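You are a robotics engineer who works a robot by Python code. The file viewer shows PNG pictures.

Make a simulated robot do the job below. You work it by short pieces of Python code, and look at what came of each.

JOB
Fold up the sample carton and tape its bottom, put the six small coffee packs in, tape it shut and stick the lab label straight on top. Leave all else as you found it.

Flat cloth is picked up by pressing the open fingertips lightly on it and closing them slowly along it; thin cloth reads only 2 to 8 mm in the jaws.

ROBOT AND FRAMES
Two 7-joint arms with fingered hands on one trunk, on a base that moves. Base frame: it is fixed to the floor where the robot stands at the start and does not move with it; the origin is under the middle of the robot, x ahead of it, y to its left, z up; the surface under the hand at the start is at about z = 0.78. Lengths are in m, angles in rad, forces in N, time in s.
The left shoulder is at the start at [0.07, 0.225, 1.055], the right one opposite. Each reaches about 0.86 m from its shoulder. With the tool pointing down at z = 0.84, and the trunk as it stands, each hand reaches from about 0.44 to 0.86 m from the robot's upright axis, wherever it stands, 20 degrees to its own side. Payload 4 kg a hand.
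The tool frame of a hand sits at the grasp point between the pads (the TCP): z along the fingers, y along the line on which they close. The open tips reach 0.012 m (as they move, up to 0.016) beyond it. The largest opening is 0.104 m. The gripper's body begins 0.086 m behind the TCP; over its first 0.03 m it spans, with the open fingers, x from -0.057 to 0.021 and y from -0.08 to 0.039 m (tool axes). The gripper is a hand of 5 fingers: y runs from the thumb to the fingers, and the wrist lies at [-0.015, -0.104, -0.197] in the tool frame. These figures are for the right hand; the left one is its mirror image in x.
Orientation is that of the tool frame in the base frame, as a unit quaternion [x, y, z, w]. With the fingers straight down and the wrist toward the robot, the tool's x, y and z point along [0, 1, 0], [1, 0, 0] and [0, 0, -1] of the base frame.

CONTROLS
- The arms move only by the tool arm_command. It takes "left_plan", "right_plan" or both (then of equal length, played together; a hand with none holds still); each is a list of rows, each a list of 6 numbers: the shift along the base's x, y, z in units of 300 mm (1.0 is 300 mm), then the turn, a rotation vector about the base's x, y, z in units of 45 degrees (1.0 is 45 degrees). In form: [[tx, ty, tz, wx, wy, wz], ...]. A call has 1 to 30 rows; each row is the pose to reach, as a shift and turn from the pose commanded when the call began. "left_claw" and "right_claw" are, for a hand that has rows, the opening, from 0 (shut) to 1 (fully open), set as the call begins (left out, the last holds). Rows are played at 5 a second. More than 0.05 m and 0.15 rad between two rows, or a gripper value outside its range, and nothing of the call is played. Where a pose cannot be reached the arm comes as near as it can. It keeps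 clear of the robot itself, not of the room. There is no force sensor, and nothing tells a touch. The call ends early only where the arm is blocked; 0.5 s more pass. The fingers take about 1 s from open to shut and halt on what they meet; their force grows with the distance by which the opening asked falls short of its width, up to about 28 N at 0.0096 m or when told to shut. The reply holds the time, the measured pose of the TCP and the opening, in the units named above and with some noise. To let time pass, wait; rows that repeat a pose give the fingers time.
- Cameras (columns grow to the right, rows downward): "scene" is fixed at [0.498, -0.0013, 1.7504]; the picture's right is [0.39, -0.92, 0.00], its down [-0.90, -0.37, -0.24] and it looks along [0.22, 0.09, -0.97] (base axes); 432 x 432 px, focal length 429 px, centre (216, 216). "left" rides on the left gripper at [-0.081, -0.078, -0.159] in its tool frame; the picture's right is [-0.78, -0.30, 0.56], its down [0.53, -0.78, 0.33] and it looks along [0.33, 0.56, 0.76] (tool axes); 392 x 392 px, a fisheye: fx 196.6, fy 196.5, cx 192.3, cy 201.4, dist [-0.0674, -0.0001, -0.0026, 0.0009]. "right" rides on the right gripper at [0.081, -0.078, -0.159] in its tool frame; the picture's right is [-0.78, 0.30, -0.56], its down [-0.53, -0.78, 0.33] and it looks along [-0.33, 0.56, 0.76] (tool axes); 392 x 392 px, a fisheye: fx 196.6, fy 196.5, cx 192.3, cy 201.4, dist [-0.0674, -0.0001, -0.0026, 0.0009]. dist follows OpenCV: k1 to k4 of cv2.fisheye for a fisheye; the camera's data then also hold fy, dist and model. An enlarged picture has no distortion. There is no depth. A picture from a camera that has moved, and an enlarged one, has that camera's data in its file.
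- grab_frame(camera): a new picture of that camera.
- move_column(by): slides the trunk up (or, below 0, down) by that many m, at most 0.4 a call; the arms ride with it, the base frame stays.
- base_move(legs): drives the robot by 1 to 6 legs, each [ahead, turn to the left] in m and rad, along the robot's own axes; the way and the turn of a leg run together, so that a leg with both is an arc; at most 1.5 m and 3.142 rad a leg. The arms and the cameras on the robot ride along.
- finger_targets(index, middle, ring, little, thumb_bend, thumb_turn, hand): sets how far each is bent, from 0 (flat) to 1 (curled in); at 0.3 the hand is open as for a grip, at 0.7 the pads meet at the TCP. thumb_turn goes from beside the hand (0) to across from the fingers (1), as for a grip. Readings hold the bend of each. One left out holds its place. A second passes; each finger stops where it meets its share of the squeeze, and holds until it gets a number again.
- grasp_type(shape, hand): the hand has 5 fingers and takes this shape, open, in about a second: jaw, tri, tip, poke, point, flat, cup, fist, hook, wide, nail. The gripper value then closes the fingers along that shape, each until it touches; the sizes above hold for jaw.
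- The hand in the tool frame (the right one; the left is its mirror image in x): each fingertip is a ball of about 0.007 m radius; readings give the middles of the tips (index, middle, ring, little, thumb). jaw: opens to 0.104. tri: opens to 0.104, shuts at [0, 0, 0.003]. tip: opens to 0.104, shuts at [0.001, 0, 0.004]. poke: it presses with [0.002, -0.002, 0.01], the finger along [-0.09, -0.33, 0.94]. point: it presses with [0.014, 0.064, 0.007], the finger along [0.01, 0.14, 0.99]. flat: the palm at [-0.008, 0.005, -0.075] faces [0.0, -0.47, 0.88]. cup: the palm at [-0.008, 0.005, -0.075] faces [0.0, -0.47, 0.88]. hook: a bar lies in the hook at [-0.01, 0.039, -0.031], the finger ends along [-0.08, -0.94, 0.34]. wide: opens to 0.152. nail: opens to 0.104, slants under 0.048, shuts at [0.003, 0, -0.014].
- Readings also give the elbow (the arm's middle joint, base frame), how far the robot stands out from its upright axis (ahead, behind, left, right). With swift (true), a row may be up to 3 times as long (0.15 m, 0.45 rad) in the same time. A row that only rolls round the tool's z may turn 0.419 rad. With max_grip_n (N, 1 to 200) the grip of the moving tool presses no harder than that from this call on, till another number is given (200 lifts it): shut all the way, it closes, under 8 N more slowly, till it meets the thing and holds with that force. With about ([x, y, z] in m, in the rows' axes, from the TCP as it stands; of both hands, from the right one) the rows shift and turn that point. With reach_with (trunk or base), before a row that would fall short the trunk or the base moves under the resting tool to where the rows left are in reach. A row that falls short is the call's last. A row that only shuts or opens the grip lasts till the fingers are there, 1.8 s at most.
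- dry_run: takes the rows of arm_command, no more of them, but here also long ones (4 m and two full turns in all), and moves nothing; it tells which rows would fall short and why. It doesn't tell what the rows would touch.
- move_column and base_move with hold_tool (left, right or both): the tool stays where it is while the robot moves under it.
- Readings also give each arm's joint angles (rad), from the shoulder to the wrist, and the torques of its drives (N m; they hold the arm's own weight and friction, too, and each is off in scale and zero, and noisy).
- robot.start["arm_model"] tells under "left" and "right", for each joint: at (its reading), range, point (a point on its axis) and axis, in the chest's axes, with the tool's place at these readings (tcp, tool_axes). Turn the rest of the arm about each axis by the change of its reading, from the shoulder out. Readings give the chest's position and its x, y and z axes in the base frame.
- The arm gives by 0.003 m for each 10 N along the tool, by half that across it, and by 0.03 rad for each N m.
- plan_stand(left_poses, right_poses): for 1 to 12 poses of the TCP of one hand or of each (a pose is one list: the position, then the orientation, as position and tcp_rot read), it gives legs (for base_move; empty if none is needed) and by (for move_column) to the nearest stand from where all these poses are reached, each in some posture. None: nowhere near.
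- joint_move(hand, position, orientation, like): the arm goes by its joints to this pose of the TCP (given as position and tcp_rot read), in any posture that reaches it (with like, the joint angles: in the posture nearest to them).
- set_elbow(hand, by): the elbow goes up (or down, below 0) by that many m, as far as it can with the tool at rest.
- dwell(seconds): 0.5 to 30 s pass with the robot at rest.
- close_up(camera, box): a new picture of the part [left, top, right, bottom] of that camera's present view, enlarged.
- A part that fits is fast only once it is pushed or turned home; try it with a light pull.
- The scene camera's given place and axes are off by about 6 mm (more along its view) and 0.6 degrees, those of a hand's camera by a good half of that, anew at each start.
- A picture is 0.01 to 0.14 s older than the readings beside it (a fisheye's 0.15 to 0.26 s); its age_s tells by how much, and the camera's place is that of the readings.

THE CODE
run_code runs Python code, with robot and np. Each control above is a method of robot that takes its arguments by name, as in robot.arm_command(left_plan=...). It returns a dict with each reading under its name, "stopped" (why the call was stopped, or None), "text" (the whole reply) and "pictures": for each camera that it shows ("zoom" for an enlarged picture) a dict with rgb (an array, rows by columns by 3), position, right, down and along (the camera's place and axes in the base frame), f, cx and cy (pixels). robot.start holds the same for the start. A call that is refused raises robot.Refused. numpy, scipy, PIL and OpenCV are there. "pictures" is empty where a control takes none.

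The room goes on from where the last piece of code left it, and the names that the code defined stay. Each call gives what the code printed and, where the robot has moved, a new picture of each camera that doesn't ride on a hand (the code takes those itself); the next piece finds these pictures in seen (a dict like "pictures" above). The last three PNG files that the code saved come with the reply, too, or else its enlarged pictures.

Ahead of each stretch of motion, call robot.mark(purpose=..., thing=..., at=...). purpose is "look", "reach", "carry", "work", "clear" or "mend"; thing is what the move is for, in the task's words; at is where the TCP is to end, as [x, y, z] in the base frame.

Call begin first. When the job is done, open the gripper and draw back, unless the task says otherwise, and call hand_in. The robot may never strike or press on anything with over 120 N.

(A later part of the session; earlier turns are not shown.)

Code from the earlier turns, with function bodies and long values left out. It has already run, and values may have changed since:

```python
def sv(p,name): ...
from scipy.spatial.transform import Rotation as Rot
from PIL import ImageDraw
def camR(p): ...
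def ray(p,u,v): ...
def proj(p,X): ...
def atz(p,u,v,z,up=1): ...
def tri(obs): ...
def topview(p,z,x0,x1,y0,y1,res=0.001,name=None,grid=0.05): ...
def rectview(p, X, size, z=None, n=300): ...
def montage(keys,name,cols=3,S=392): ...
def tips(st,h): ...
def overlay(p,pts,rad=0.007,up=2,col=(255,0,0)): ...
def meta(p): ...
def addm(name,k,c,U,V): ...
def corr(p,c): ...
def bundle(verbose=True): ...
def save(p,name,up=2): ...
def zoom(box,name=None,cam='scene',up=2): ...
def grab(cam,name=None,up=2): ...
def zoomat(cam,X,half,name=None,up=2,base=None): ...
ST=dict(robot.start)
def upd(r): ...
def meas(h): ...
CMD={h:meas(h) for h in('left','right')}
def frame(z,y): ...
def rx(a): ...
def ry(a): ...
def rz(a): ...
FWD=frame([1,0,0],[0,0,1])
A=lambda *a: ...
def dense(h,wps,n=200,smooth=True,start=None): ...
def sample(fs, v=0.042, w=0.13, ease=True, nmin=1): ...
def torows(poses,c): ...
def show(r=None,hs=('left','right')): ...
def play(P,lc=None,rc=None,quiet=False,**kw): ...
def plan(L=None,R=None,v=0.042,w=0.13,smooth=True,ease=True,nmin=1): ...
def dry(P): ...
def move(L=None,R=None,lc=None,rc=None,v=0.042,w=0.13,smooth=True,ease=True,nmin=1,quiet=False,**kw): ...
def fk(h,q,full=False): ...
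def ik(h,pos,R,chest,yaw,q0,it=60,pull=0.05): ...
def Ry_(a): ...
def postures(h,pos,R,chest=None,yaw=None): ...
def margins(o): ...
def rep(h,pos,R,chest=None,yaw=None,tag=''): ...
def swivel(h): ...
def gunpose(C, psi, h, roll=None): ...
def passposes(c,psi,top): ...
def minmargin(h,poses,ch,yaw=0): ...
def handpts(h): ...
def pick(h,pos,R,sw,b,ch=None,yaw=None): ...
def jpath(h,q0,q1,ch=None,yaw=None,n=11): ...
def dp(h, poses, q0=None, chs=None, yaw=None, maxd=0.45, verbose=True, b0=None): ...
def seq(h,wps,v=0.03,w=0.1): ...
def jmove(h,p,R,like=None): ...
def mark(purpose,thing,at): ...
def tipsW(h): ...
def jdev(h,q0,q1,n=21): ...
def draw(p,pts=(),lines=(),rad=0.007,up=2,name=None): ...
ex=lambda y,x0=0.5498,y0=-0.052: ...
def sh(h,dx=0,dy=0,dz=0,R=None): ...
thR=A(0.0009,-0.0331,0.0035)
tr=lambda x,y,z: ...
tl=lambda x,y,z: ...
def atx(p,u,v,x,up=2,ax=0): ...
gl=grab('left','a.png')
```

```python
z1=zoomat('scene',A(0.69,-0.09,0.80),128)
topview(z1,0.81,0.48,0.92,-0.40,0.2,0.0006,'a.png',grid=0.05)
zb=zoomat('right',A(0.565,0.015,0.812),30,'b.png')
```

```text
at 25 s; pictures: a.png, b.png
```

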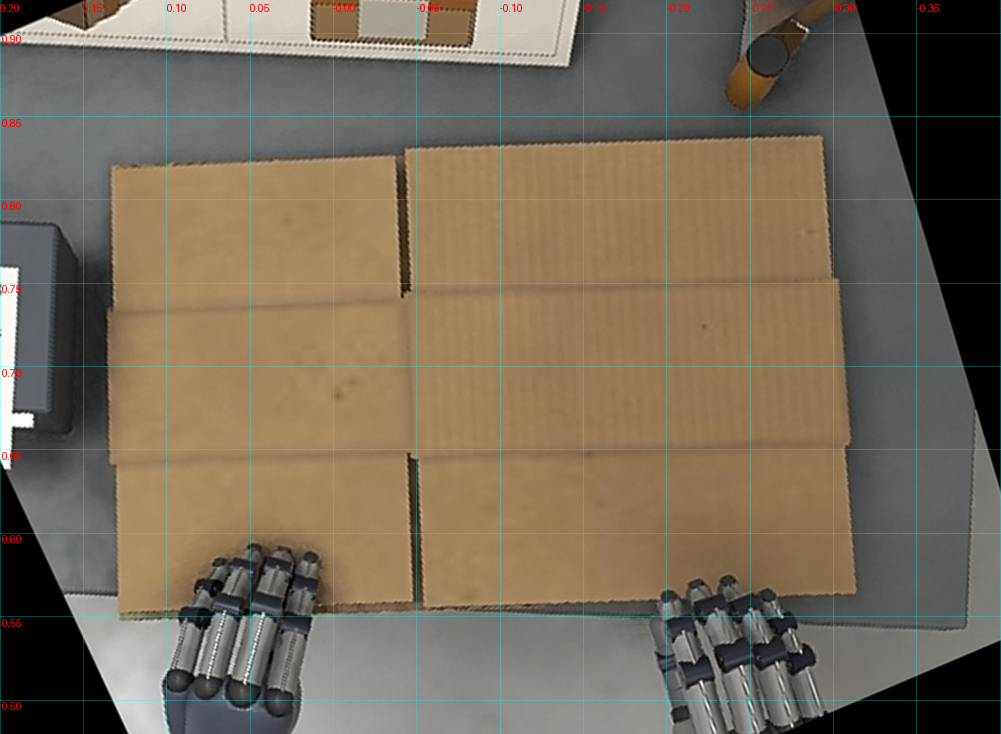

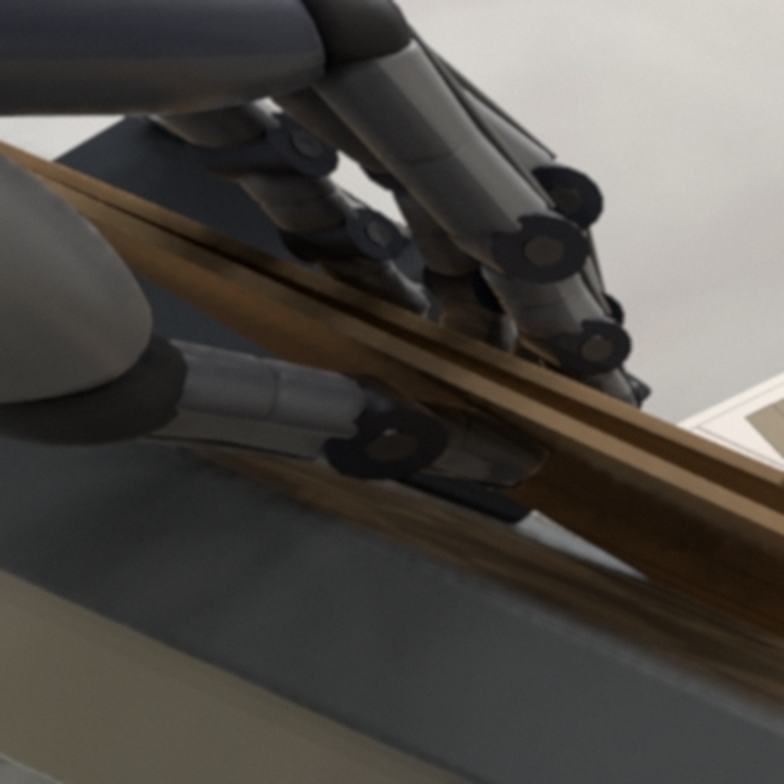

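```python
Rl0=CMD['left'][1]
Rl1=rz(-4)*Rot.from_rotvec(rz(-15).apply([0,1,0])*np.radians(-3.5))*Rl0
Rr=rz(20)*ry(5)*FWD
tr=lambda x,y,z:(A(x,y,z)-Rr.apply(thR),Rr)
mark('carry','sample carton (flaps over the table edge)',CMD['left'][0]+A(-0.04,-0.03,-0.033))
P=plan(L=[sh('left',-0.036,-0.022,-0.008,rz(-3)*Rl0),sh('left',-0.040,-0.03,-0.032,Rl1)],R=[tr(0.50,-0.195,0.815),tr(0.492,-0.19,0.765)],v=0.016)
r=dry(P)
if 'every row' in r['text']: play(P)
print(tipsW('left'),tipsW('right')[4])
z1=zoomat('scene',A(0.66,-0.12,0.79),128)
topview(z1,0.792,0.46,0.90,-0.40,0.2,0.0006,'a.png',grid=0.05)
gl=grab('left','b.png');gr=grab('right','c.png')
```

```text
8 rows: every row is in reach
left fingertips at the last pose, as now bent (base frame): [[0.538, -0.017, 0.794], [0.542, -0.001, 0.794], [0.545, 0.016, 0.793], [0.538, 0.034, 0.792], [0.537, -0.011, 0.775]]
right fingertips at the last pose, as now bent (base frame): [[0.496, -0.183, 0.83], [0.502, -0.199, 0.83], [0.504, -0.215, 0.831], [0.498, -0.234, 0.834], [0.491, -0.191, 0.765]]
left [ 0.5359 -0.0097  0.7922] err mm [-0.6 -1.   1. ] deg [0.1 0.  0.2] grip 0.0034 q [0.311, 0.328, -1.068, 1.538, -2.091, -0.995, 2.351] elb [0.1773, 0.315, 0.7578]
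right [ 0.493  -0.1907  0.7973] err mm [ 1.3  0.4 -1. ] deg [0.2 0.2 0.1] grip 0.0503 q [0.239, 0.955, -1.101, 1.845, -1.936, -1.134, 2.585] elb [0.127, -0.4811, 0.857]
t 26.9 chest [0.0009, 0.0004, 1.0549] base [0.0014, -0.0007, 0.001] stopped None
[[ 0.5364 -0.0163  0.7951]
 [ 0.5421 -0.0013  0.7956]
 [ 0.5454  0.0167  0.7935]
 [ 0.5377  0.0334  0.7931]
 [ 0.5378 -0.0101  0.7753]] [ 0.4917 -0.1911  0.7634]
at 27 s; pictures: scene, a.png, b.png, c.png
```

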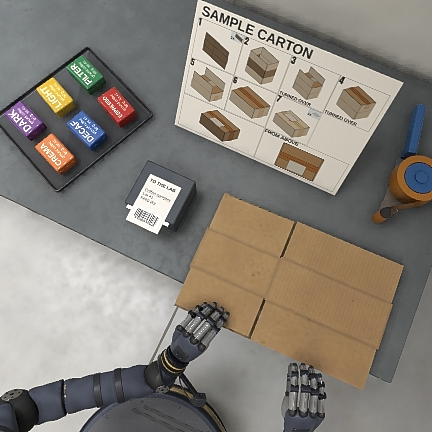

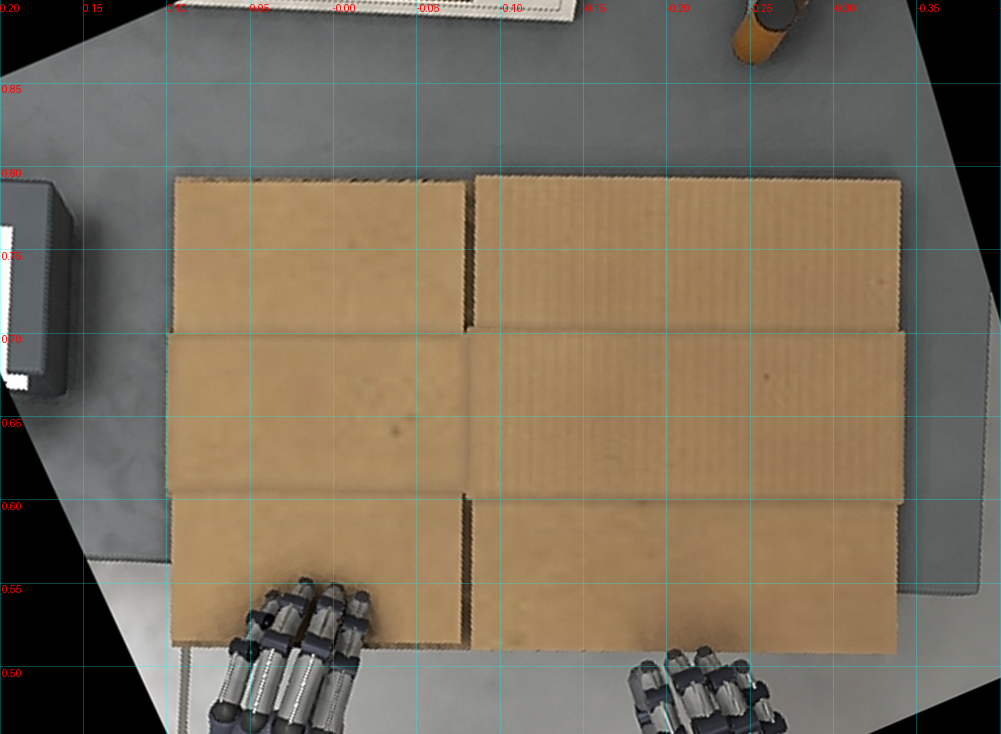

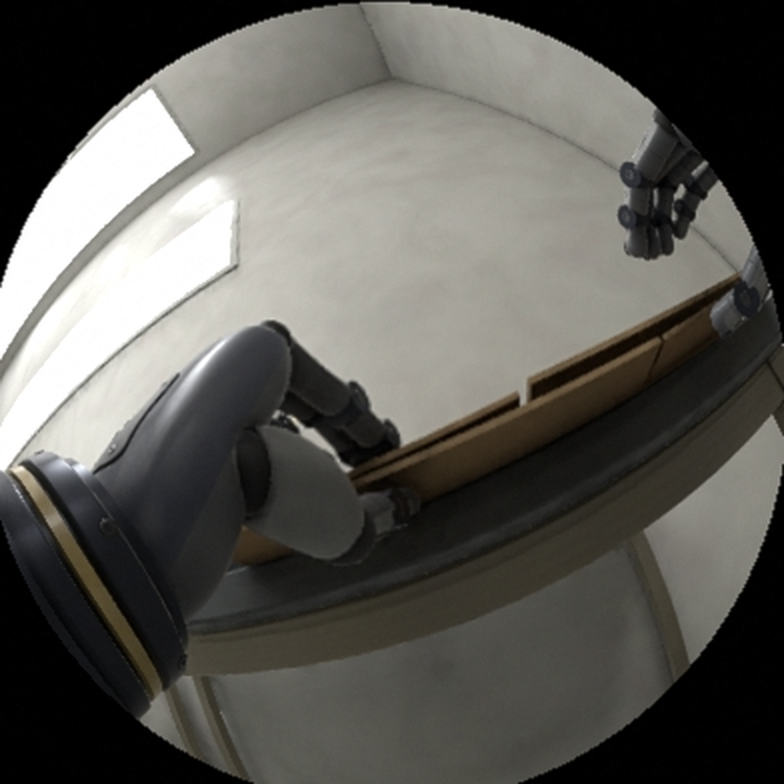

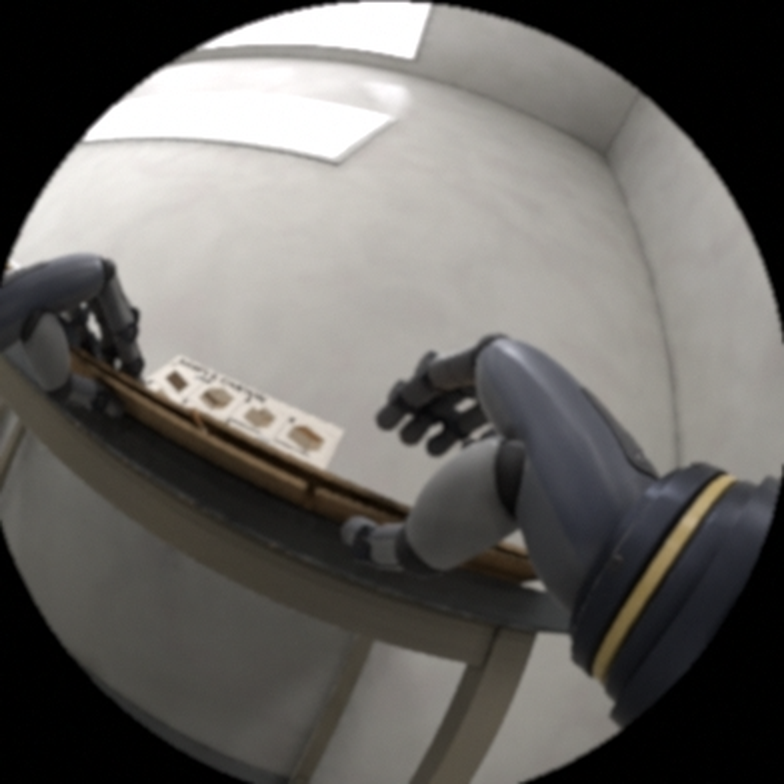

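```python
mark('work','sample carton (part the two layers)',tr(0.533,-0.138,0.806)[0])
move(R=[tr(0.522,-0.183,0.765),tr(0.532,-0.18,0.776),tr(0.534,-0.179,0.805)],v=0.012)
print(tipsW('right')[4])
gl=grab('left'); zb=zoomat('left',A(0.52,-0.14,0.80),55,'a.png',base=gl)
zb=zoomat('right',A(0.52,-0.13,0.80),70,'b.png')
```

```text
right [ 0.5333 -0.1801  0.8367] err mm [-0.4 -0.  -1.6] deg [0.1 0.4 0.2] grip 0.0523 q [0.332, 0.93, -1.045, 1.873, -1.841, -0.997, 2.541] elb [0.1494, -0.4804, 0.8569]
t 29.0 chest [0.0008, 0.0002, 1.0549] base [0.0014, -0.0007, 0.001] stopped None
[ 0.5328 -0.18    0.8013]
at 29 s; pictures: scene, a.png, b.png
```

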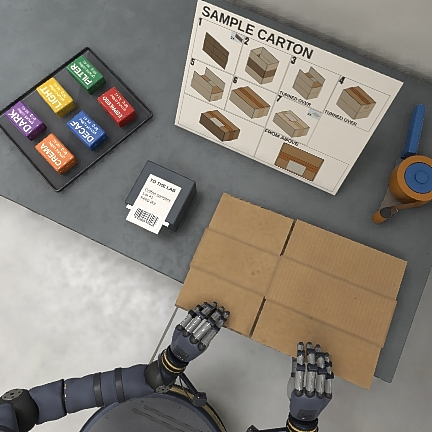

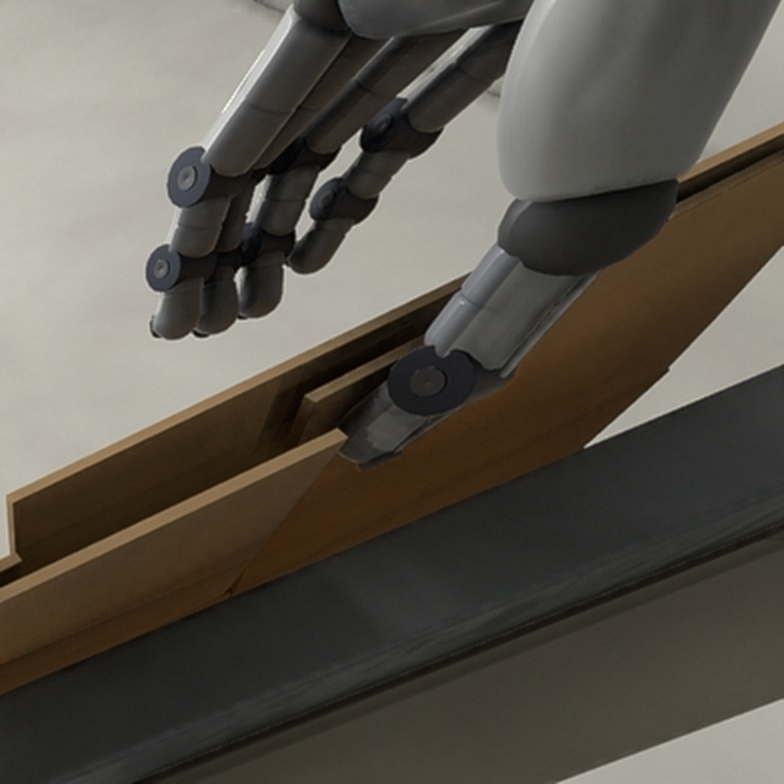

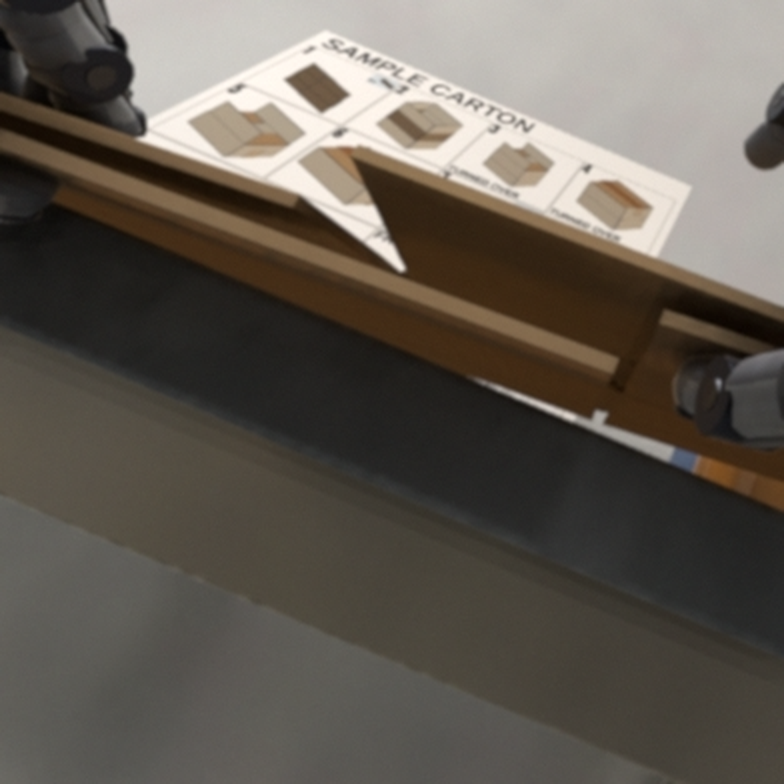

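```python
print('BL corner top',atx(zb,615,359,0.510),'BL mid',atx(zb,300,231,0.510),'BL left',atx(zb,10,130,0.511))
print('BS corner top',atx(zb,665,311,0.515),'TL left top',atx(zb,358,146,0.511),'TL',atx(zb,700,280,0.511),'TS',atx(zb,300,197,0.515))
print(tipsW('left'),ST['left_bend'],ST['left_position'],ST['left_grip_width']); print(ST['left_joint torques'],ST['right_joint torques'],ST['right_bend'])
z1=zoomat('scene',A(0.66,-0.12,0.79),128,'a.png')
```

```text
BL corner top [ 0.51   -0.1577  0.7938] BL mid [ 0.51   -0.0857  0.7923] BL left [ 0.511  -0.0236  0.7881]
BS corner top [ 0.515  -0.1635  0.8084] TL left top [ 0.511  -0.0841  0.8139] TL [ 0.511  -0.168   0.8172] TS [ 0.515  -0.0787  0.7994]
[[ 0.54   -0.0163  0.8001]
 [ 0.544  -0.0015  0.7977]
 [ 0.5464  0.0167  0.7979]
 [ 0.5389  0.0342  0.7977]
 [ 0.5403 -0.0105  0.7797]] [0.71, 0.71, 0.71, 0.72, 0.62, 1.0] [0.5386, -0.0089, 0.7958] 0.0037
[4.41, -0.28, 0.53, 2.68, 0.3, 0.79, 0.25] [11.61, 4.47, 6.18, 5.6, -0.8, -1.29, 0.08] [0.51, 0.5, 0.51, 0.5, 0.49, 1.0]
at 29 s; pictures: a.png
```

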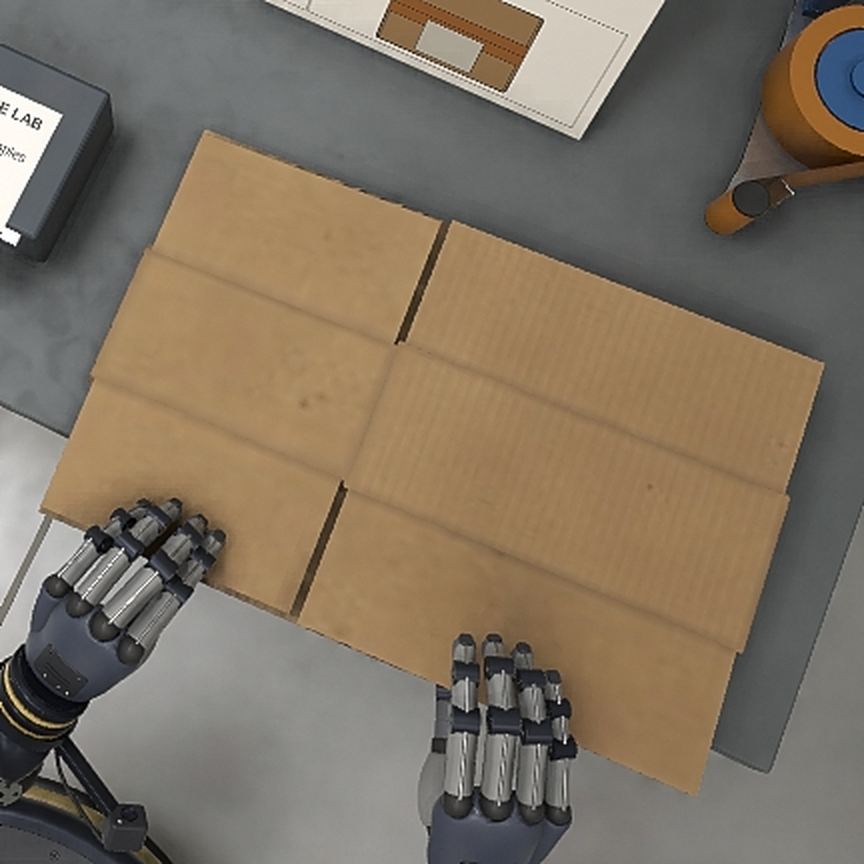

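```python
Rr=rz(20)*ry(14)*FWD
tr=lambda x,y,z:(A(x,y,z)-Rr.apply(thR),Rr)
move(L=[sh('left',0,0,-0.004)],R=[tr(0.535,-0.178,0.817)],v=0.005,w=0.05)
print(tipsW('right')[4],ST['left_joint torques'],ST['left_grip_width'])
gl=grab('left'); za=zoomat('left',A(0.52,-0.14,0.80),55,'a.png',base=gl)
zb=zoomat('right',A(0.52,-0.15,0.80),60,'b.png')
```

```text
left [ 0.5384 -0.0093  0.7959] err mm [ 1.9 -0.6  8.7] deg [-0.5 -0.8  0.4] grip 0.0027 q [0.318, 0.323, -1.07, 1.527, -2.101, -1.012, 2.363] elb [0.1754, 0.3135, 0.7555]
right [ 0.5403 -0.1777  0.8509] err mm [ 0.7 -0.4  0.9] deg [-0.  -0.4  0.1] grip 0.0507 q [0.34, 0.995, -0.993, 2.007, -1.609, -0.827, 2.368] elb [0.1473, -0.4932, 0.8757]
t 30.5 chest [-0.0001, 0.0005, 1.055] base [0.0014, -0.0007, 0.001] stopped None
[ 0.5355 -0.1783  0.8175] [1.63, 1.05, -1.23, 0.31, 0.89, 1.71, 0.31] 0.0027
at 30 s; pictures: scene, a.png, b.png
```

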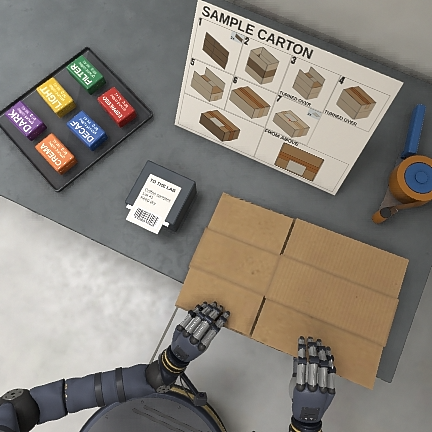

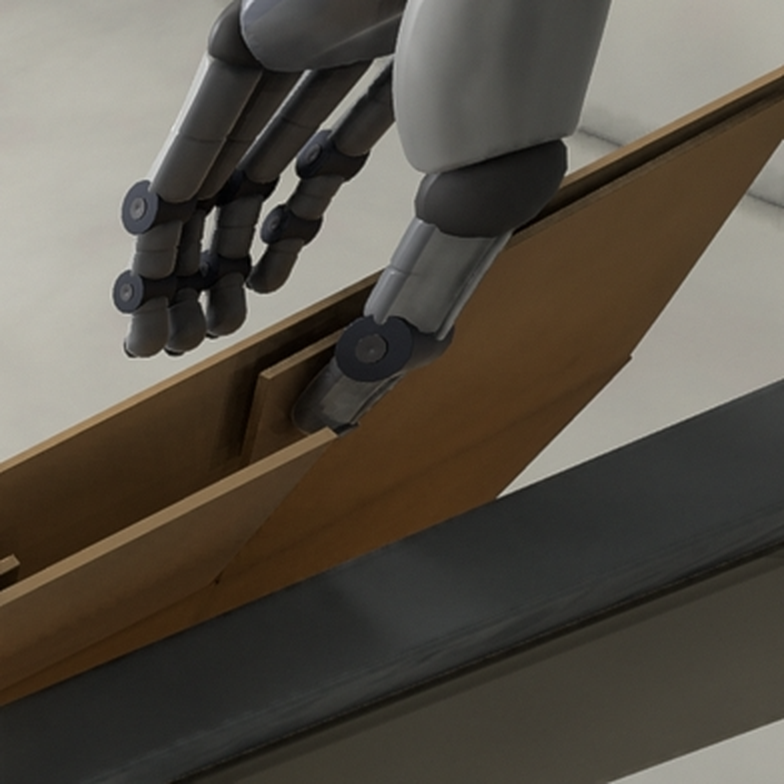

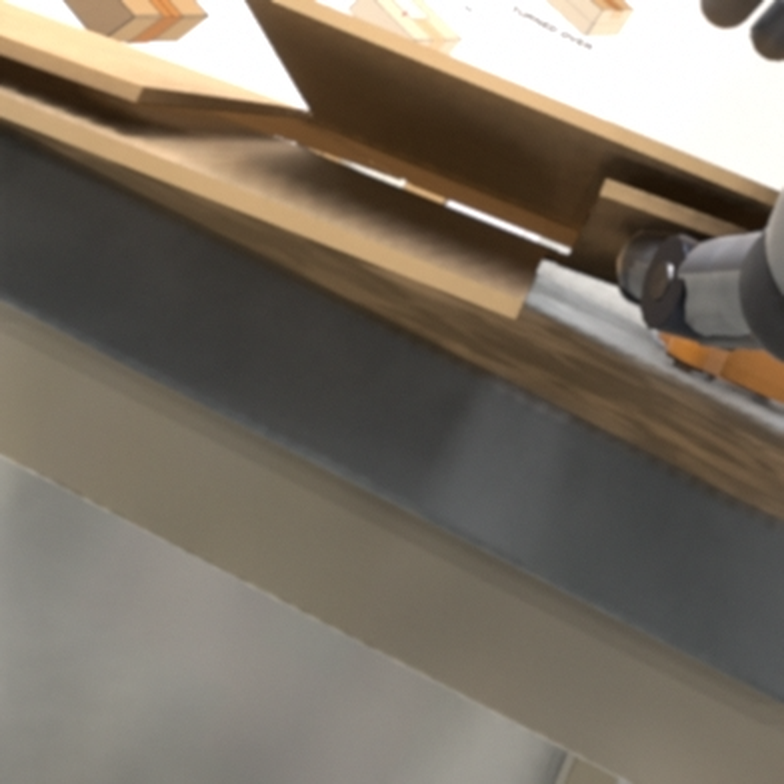

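```python
print('BL corner top',atx(zb,522,293,0.510),'BL inner',atx(zb,540,262,0.6),'BL mid',atx(zb,200,168,0.510))
print('BS corner top',atx(zb,608,178,0.518),'TL',atx(zb,640,135,0.514),'thumb low',atx(zb,660,335,0.518))
print('left cam: BL',atx(za,330,428,0.510),'BS',atx(za,262,374,0.518))
print(tri([(zb,522,293,2),(za,330,428,2)]),tri([(zb,608,178,2),(za,262,374,2)]))
```

```text
BL corner top [ 0.51   -0.1571  0.8013] BL inner [ 0.6    -0.1557  0.8054] BL mid [ 0.51   -0.0973  0.796 ]
BS corner top [ 0.518  -0.1614  0.8263] TL [ 0.514  -0.1632  0.836 ] thumb low [ 0.518  -0.1835  0.8052]
left cam: BL [ 0.51   -0.1564  0.7941] BS [ 0.518  -0.1624  0.8223]
(array([ 0.5145, -0.1585,  0.7988]), [0.0028, 0.0028]) (array([ 0.5194, -0.1626,  0.8249]), [0.0019, 0.0019])
at 30 s; pictures: none, as the robot has not moved
```

```python
move(R=[tr(0.535,-0.17,0.820),tr(0.535,-0.136,0.820)],v=0.009)
print(tipsW('right')[4],ST['left_joint torques'],ST['left_grip_width'],ST['left_position'])
gl=grab('left'); za=zoomat('left',A(0.52,-0.12,0.80),65,'a.png',base=gl)
zb=zoomat('right',A(0.52,-0.11,0.80),80,'b.png')
```

```text
right [ 0.5413 -0.1367  0.854 ] err mm [ 1.7 -1.4  1. ] deg [-0.1 -0.5 -0.1] grip 0.0491 q [0.353, 0.881, -0.998, 2.023, -1.548, -0.799, 2.208] elb [0.1592, -0.4661, 0.8491]
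t 32.4 chest [0.0001, 0.0002, 1.055] base [0.0014, -0.0007, 0.001] stopped None
[ 0.5373 -0.1372  0.8223] [3.43, 0.71, -0.26, 1.54, 0.54, 0.97, 0.37] 0.0021 [0.536, -0.0095, 0.795]
at 32 s; pictures: scene, a.png, b.png
```

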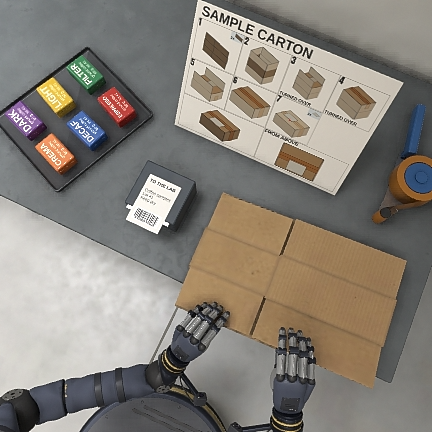

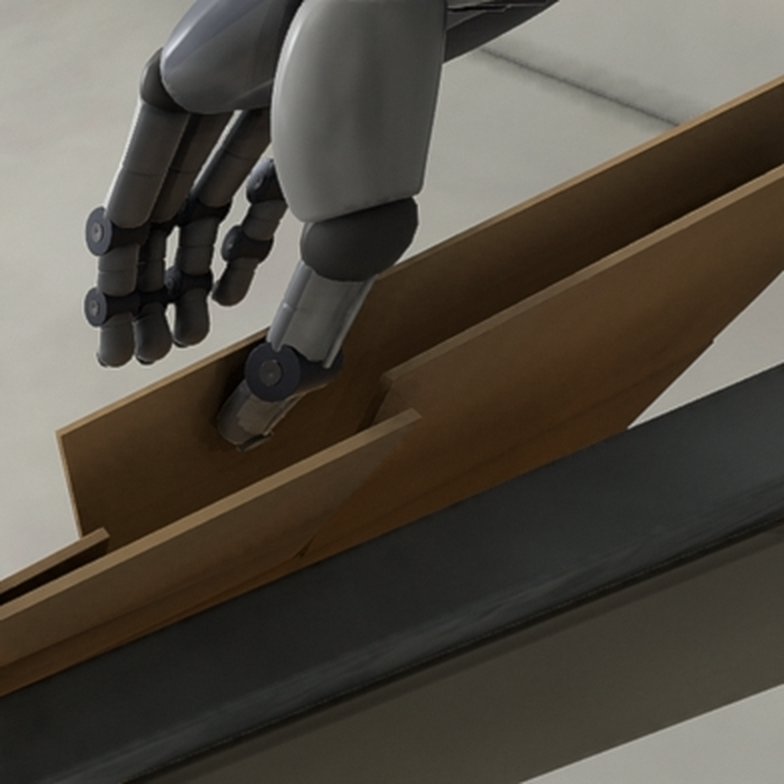

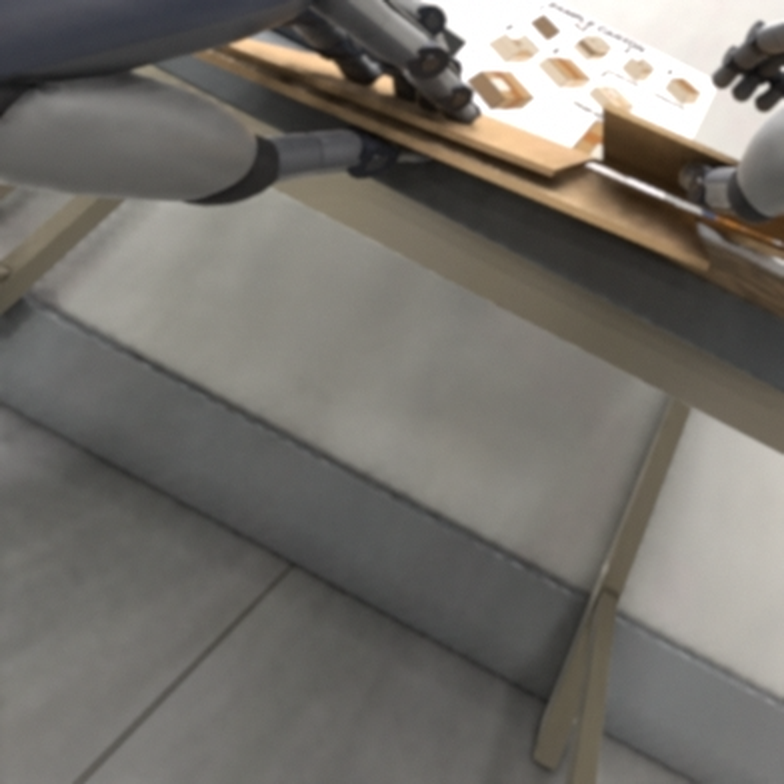

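```python
mark('reach','sample carton (upper long flap)',A(0.538,-0.195,0.834))
move(R=[tr(0.5355,-0.155,0.823),tr(0.5355,-0.195,0.823)],v=0.014,quiet=True)
p0=CMD['right'][0]; yv=Rr.apply([0,1,0])
play({'right':[(p0-yv*0.013,Rr),(p0-yv*0.022,Rr),(p0-yv*0.022,Rr),(p0-yv*0.022,Rr)]},rc=0)
print(tipsW('right'),ST['right_bend'],ST['left_joint torques'],ST['left_grip_width'],ST['left_position'])
gl=grab('left'); za=zoomat('left',A(0.52,-0.12,0.80),65,'a.png',base=gl)
zb=zoomat('right',A(0.52,-0.13,0.80),70,'b.png')
```

```text
right [ 0.5353 -0.1969  0.8356] err mm [ 0.2 -0.8  1. ] deg [0.1 0.1 0.1] grip 0.0352 q [0.323, 1.037, -1.011, 1.974, -1.665, -0.864, 2.461] elb [0.1398, -0.5011, 0.8858]
t 35.2 chest [0.0002, 0.0006, 1.0547] base [0.0014, -0.0007, 0.001] stopped None
[[ 0.5402 -0.188   0.8516]
 [ 0.5458 -0.2052  0.8504]
 [ 0.5487 -0.2205  0.8514]
 [ 0.5441 -0.2391  0.8578]
 [ 0.5289 -0.1977  0.7989]] [0.62, 0.63, 0.63, 0.61, 0.49, 0.99] [5.93, -0.22, 2.71, 3.51, 0.32, -0.16, 0.26] 0.002 [0.5349, -0.0103, 0.7891]
at 36 s; pictures: scene, a.png, b.png
```

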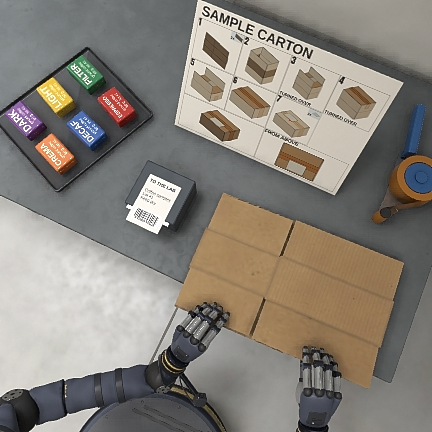

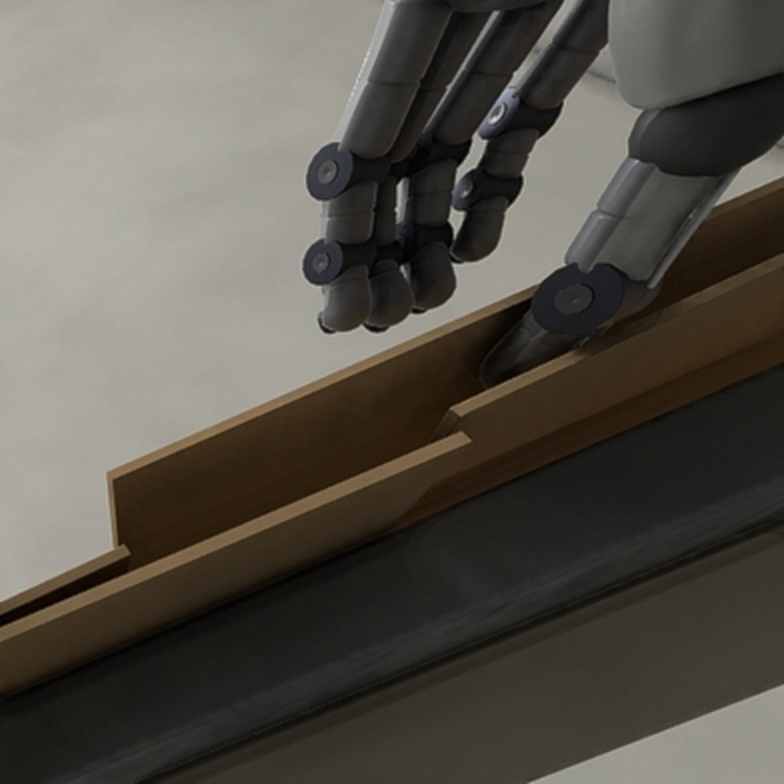

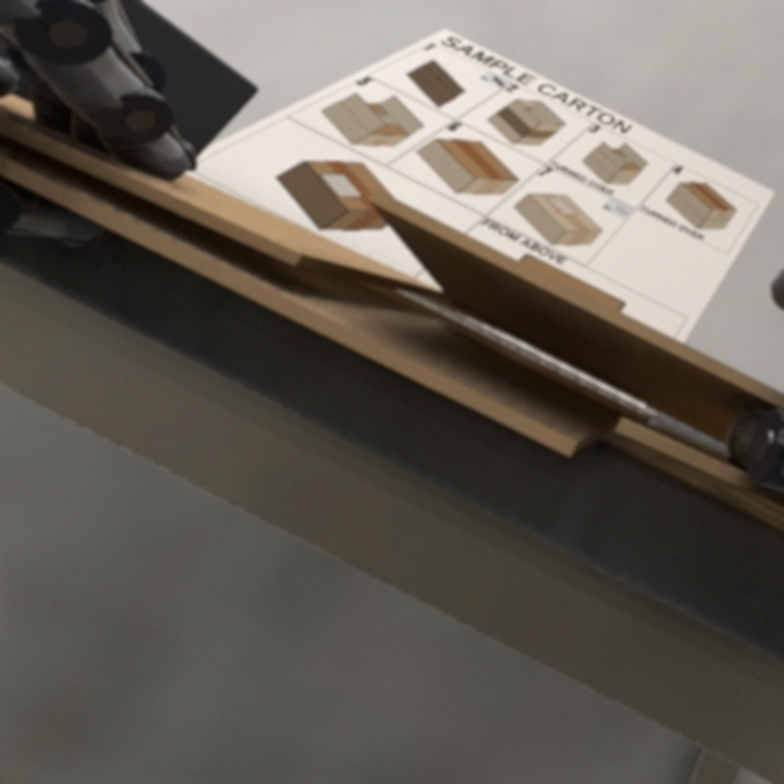

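```python
r=robot.grab_frame(camera='left'); print(r.keys(), r['text'])
p0=CMD['right'][0]
play({'right':[(p0+yv*0.002,Rr),(p0+yv*0.004,Rr),(p0+yv*0.004,Rr)]})
print(tipsW('right'),ST['right_bend'],ST['left_joint torques'],ST['left_grip_width'],ST['left_position'])
gl=grab('left'); za=zoomat('left',A(0.52,-0.14,0.80),55,'a.png',base=gl)
```

```text
dict_keys(['stopped', 'text', 'taken', 'pictures']) taken
right [ 0.5366 -0.1961  0.8377] err mm [ 0.6 -0.3 -0.8] deg [0.  0.  0.2] grip 0.0004 q [0.328, 1.04, -1.005, 1.981, -1.655, -0.855, 2.456] elb [0.1389, -0.4983, 0.8853]
t 37.3 chest [-0.0, 0.0003, 1.0547] base [0.0014, -0.0007, 0.001] stopped None
[[ 0.5357 -0.1908  0.8332]
 [ 0.5404 -0.2044  0.8337]
 [ 0.5466 -0.2214  0.8365]
 [ 0.5402 -0.2385  0.8424]
 [ 0.5335 -0.1954  0.8223]] [0.72, 0.73, 0.72, 0.72, 0.6, 1.0] [4.2, 0.44, 0.56, 1.61, 0.74, 0.76, 0.28] 0.0026 [0.5362, -0.0103, 0.7937]
at 37 s; pictures: scene, a.png
```

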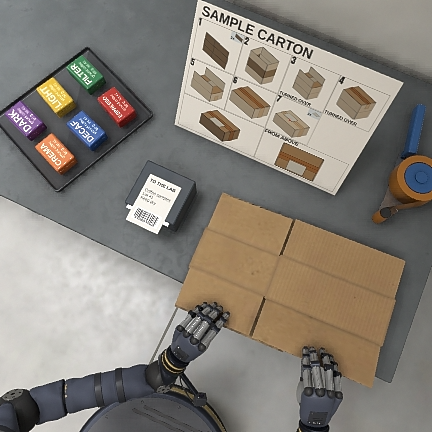

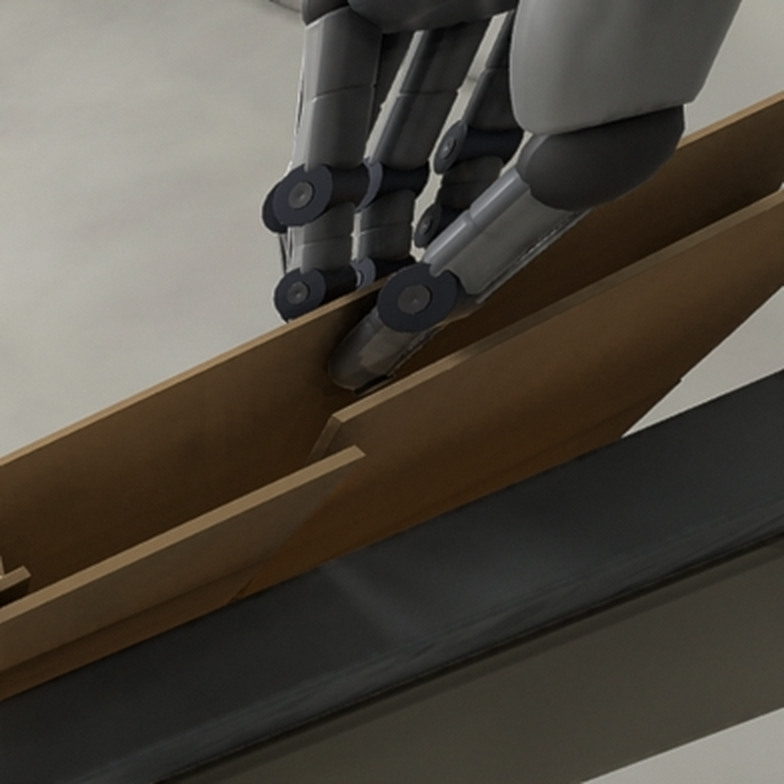

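```python
Rl=rz(-25)*ry(-7)*FWD
midL=A(0.011,0.022,0.0045)
fl=lambda x,y,z:(A(x,y,z)-Rl.apply(midL),Rl)
mark('reach','sample carton (lower long flap)',fl(0.536,-0.118,0.798)[0])
P=plan(L=[fl(0.538,-0.02,0.798),fl(0.536,-0.05,0.798)],R=[sh('right',0,0,0.011)],v=0.012,w=0.05)
P2=sample({'left':dense('left',[fl(0.536,-0.118,0.798)],start=P['left'][-1])},v=0.014)
r=dry({'left':P['left']+P2['left']})
if 'every row' in r['text']:
    play(P,lc=0.29)
    print(tipsW('left'))
    zb=zoomat('right',A(0.52,-0.09,0.81),60,'b.png')
    gl=grab('left','a.png')
```

```text
15 rows: every row is in reach
left fingertips at the last pose, as now bent (base frame): [[0.53, -0.135, 0.78], [0.536, -0.117, 0.779], [0.542, -0.103, 0.779], [0.536, -0.084, 0.775], [0.533, -0.129, 0.76]]
left [ 0.5304 -0.0595  0.7787] err mm [ 0.7 -0.3  3.1] deg [-0.4 -0.3  0.4] grip 0.0338 q [0.393, 0.192, -1.166, 1.264, -2.258, -1.182, 2.559] elb [0.2011, 0.2709, 0.7541]
right [ 0.5355 -0.1986  0.8493] err mm [-0.5 -2.8 -0.2] deg [-0.2  0.1  0. ] grip 0.0 q [0.33, 1.054, -0.993, 2.007, -1.627, -0.845, 2.435] elb [0.14, -0.5058, 0.8916]
t 39.4 chest [0.0001, 0.0005, 1.0554] base [0.0014, -0.0007, 0.001] stopped None
[[ 0.5286 -0.0653  0.8026]
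 [ 0.5354 -0.0505  0.8028]
 [ 0.5394 -0.0323  0.8014]
 [ 0.5346 -0.0151  0.8018]
 [ 0.5355 -0.0627  0.7567]]
at 40 s; pictures: scene, b.png, a.png
```

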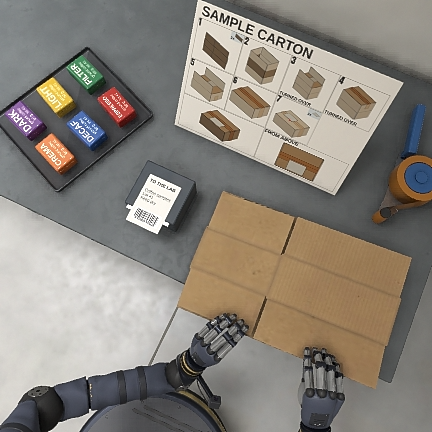

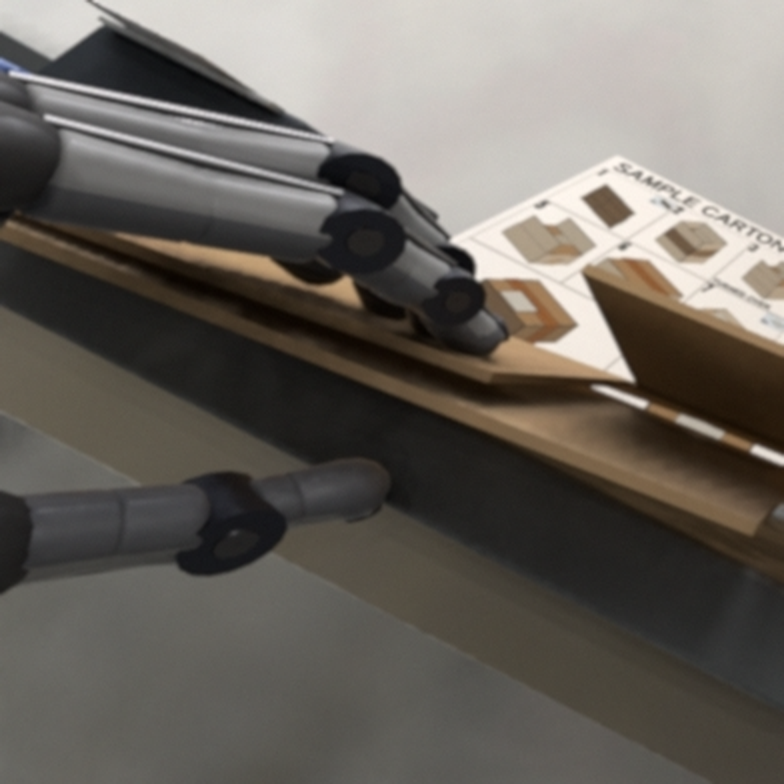

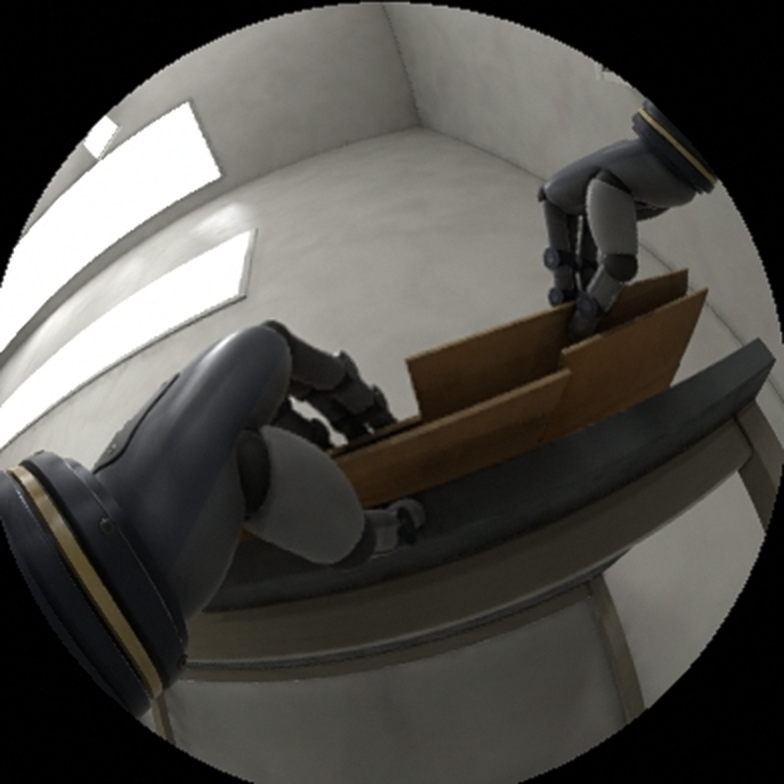

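```python
print(tri([(zb,585,266,2),(gl,408,358,2)]),tri([(zb,756,532,2),(gl,570,376,2)]),atx(zb,495,375,0.517))
move(L=[fl(0.537,-0.124,0.798)],v=0.014)
print(tipsW('left'),tipsW('right')[4])
zb=zoomat('right',A(0.52,-0.11,0.81),60,'b.png')
gl=grab('left','a.png')
```

```text
(array([ 0.5152, -0.0859,  0.835 ]), [0.0005, 0.0005]) (array([ 0.5211, -0.1636,  0.7937]), [0.0011, 0.0011]) [ 0.517  -0.0836  0.8001]
left [ 0.5301 -0.1346  0.7766] err mm [-0.6 -1.4  1. ] deg [0.  0.1 0.1] grip 0.0315 q [0.436, -0.012, -1.204, 1.066, -2.265, -1.204, 2.519] elb [0.2139, 0.2006, 0.7591]
t 41.5 chest [0.0004, 0.0006, 1.0554] base [0.0014, -0.0007, 0.001] stopped None
[[ 0.5288 -0.1407  0.8005]
 [ 0.5361 -0.1252  0.7985]
 [ 0.5393 -0.1081  0.7989]
 [ 0.5346 -0.0904  0.7992]
 [ 0.5351 -0.1377  0.7545]] [ 0.5322 -0.195   0.8323]
at 41 s; pictures: scene, b.png, a.png
```

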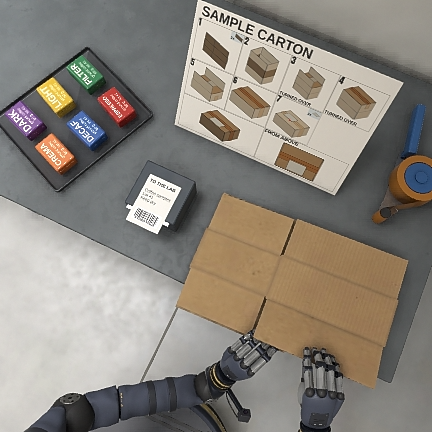

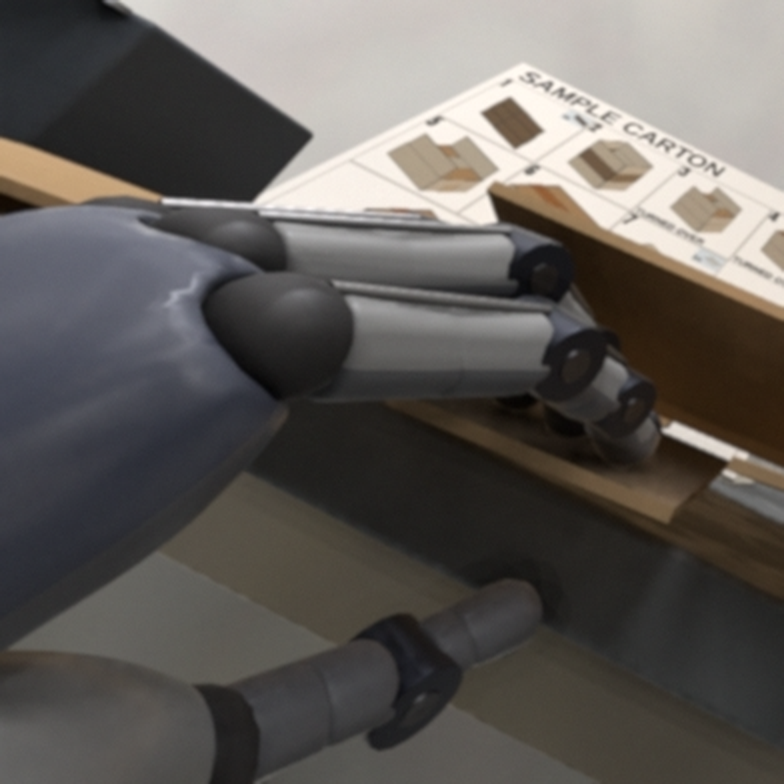

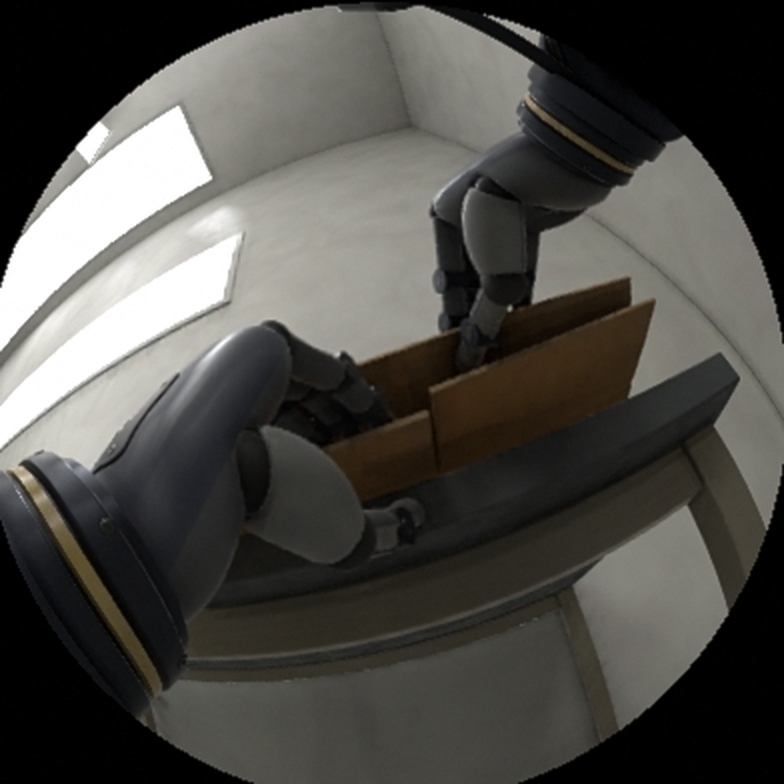

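```python
CL,CW,HL,HS,FL_,FS_=0.261,0.180,0.102,0.096,0.091,0.090
def carton(O,R,th,fa=None):
    # R columns: a (tube axis, toward the far end), u (along the long side toward crease A), w (inward normal of panel BL). O: middle of panel BL
    a,u,w=R.as_matrix().T; O=np.array(O,float); t=np.radians(th); s=-np.cos(t)*u+np.sin(t)*w
    Aa=O+u*CL/2; D=O-u*CL/2; B=Aa+CW*s; C=D+CW*s; ns=np.sin(t)*u+np.cos(t)*w
    pan={'BL':(D,Aa,w,HL,FL_),'TS':(Aa,B,-ns,HS,FS_),'TL':(B,C,-w,HL,FL_),'BS':(C,D,ns,HS,FS_)}; out={}
    for k,(p,q,n,H,F) in pan.items():
        out[k]=np.array([p-a*H/2,q-a*H/2,q+a*H/2,p+a*H/2]); e=(q-p)/np.linalg.norm(q-p)
        for sg,nm in((-1,'n'),(1,'f')):
            f=np.radians((fa or {}).get(k+nm,0)); d=sg*a*np.cos(f)+n*np.sin(f)
            p1=p+e*.003+sg*a*H/2; q1=q-e*.003+sg*a*H/2
            out[k+nm]=np.array([p1,q1,q1+d*F,p1+d*F])
    return out
def drawc(p,M,name,up=2,pts=(),keys=None):
    im=overlay(p,pts,0.007,up); d=ImageDraw.Draw(im)
    for k,Q in M.items():
        if keys and k not in keys: continue
        for i in range(4):
            S=Q[i]+np.linspace(0,1,12)[:,None]*(Q[(i+1)%4]-Q[i])
            if ((S-p['position'])@p['along']).min()<0.01: continue
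            d.line([tuple(x) for x in (proj(p,S)+.5)*up-.5],fill=(0,255,255) if len(k)==2 else (255,0,255) if k[2]=='n' else (0,255,0),width=1)
    im.save(name)
z1=zoomat('scene',A(0.66,-0.12,0.80),128)
M=carton(A(0.655,-0.036,0.788),rz(1)*rx(-1.5),10,{'TLn':-12,'BLn':-2})
drawc(z1,M,'a.png')
za=zoomat('left',A(0.52,-0.07,0.80),70,base=gl); drawc(za,M,'b.png')
z2=zoomat('scene',A(0.53,-0.1,0.81),45,'c.png')
```

```text
at 41 s; pictures: a.png, b.png, c.png
```

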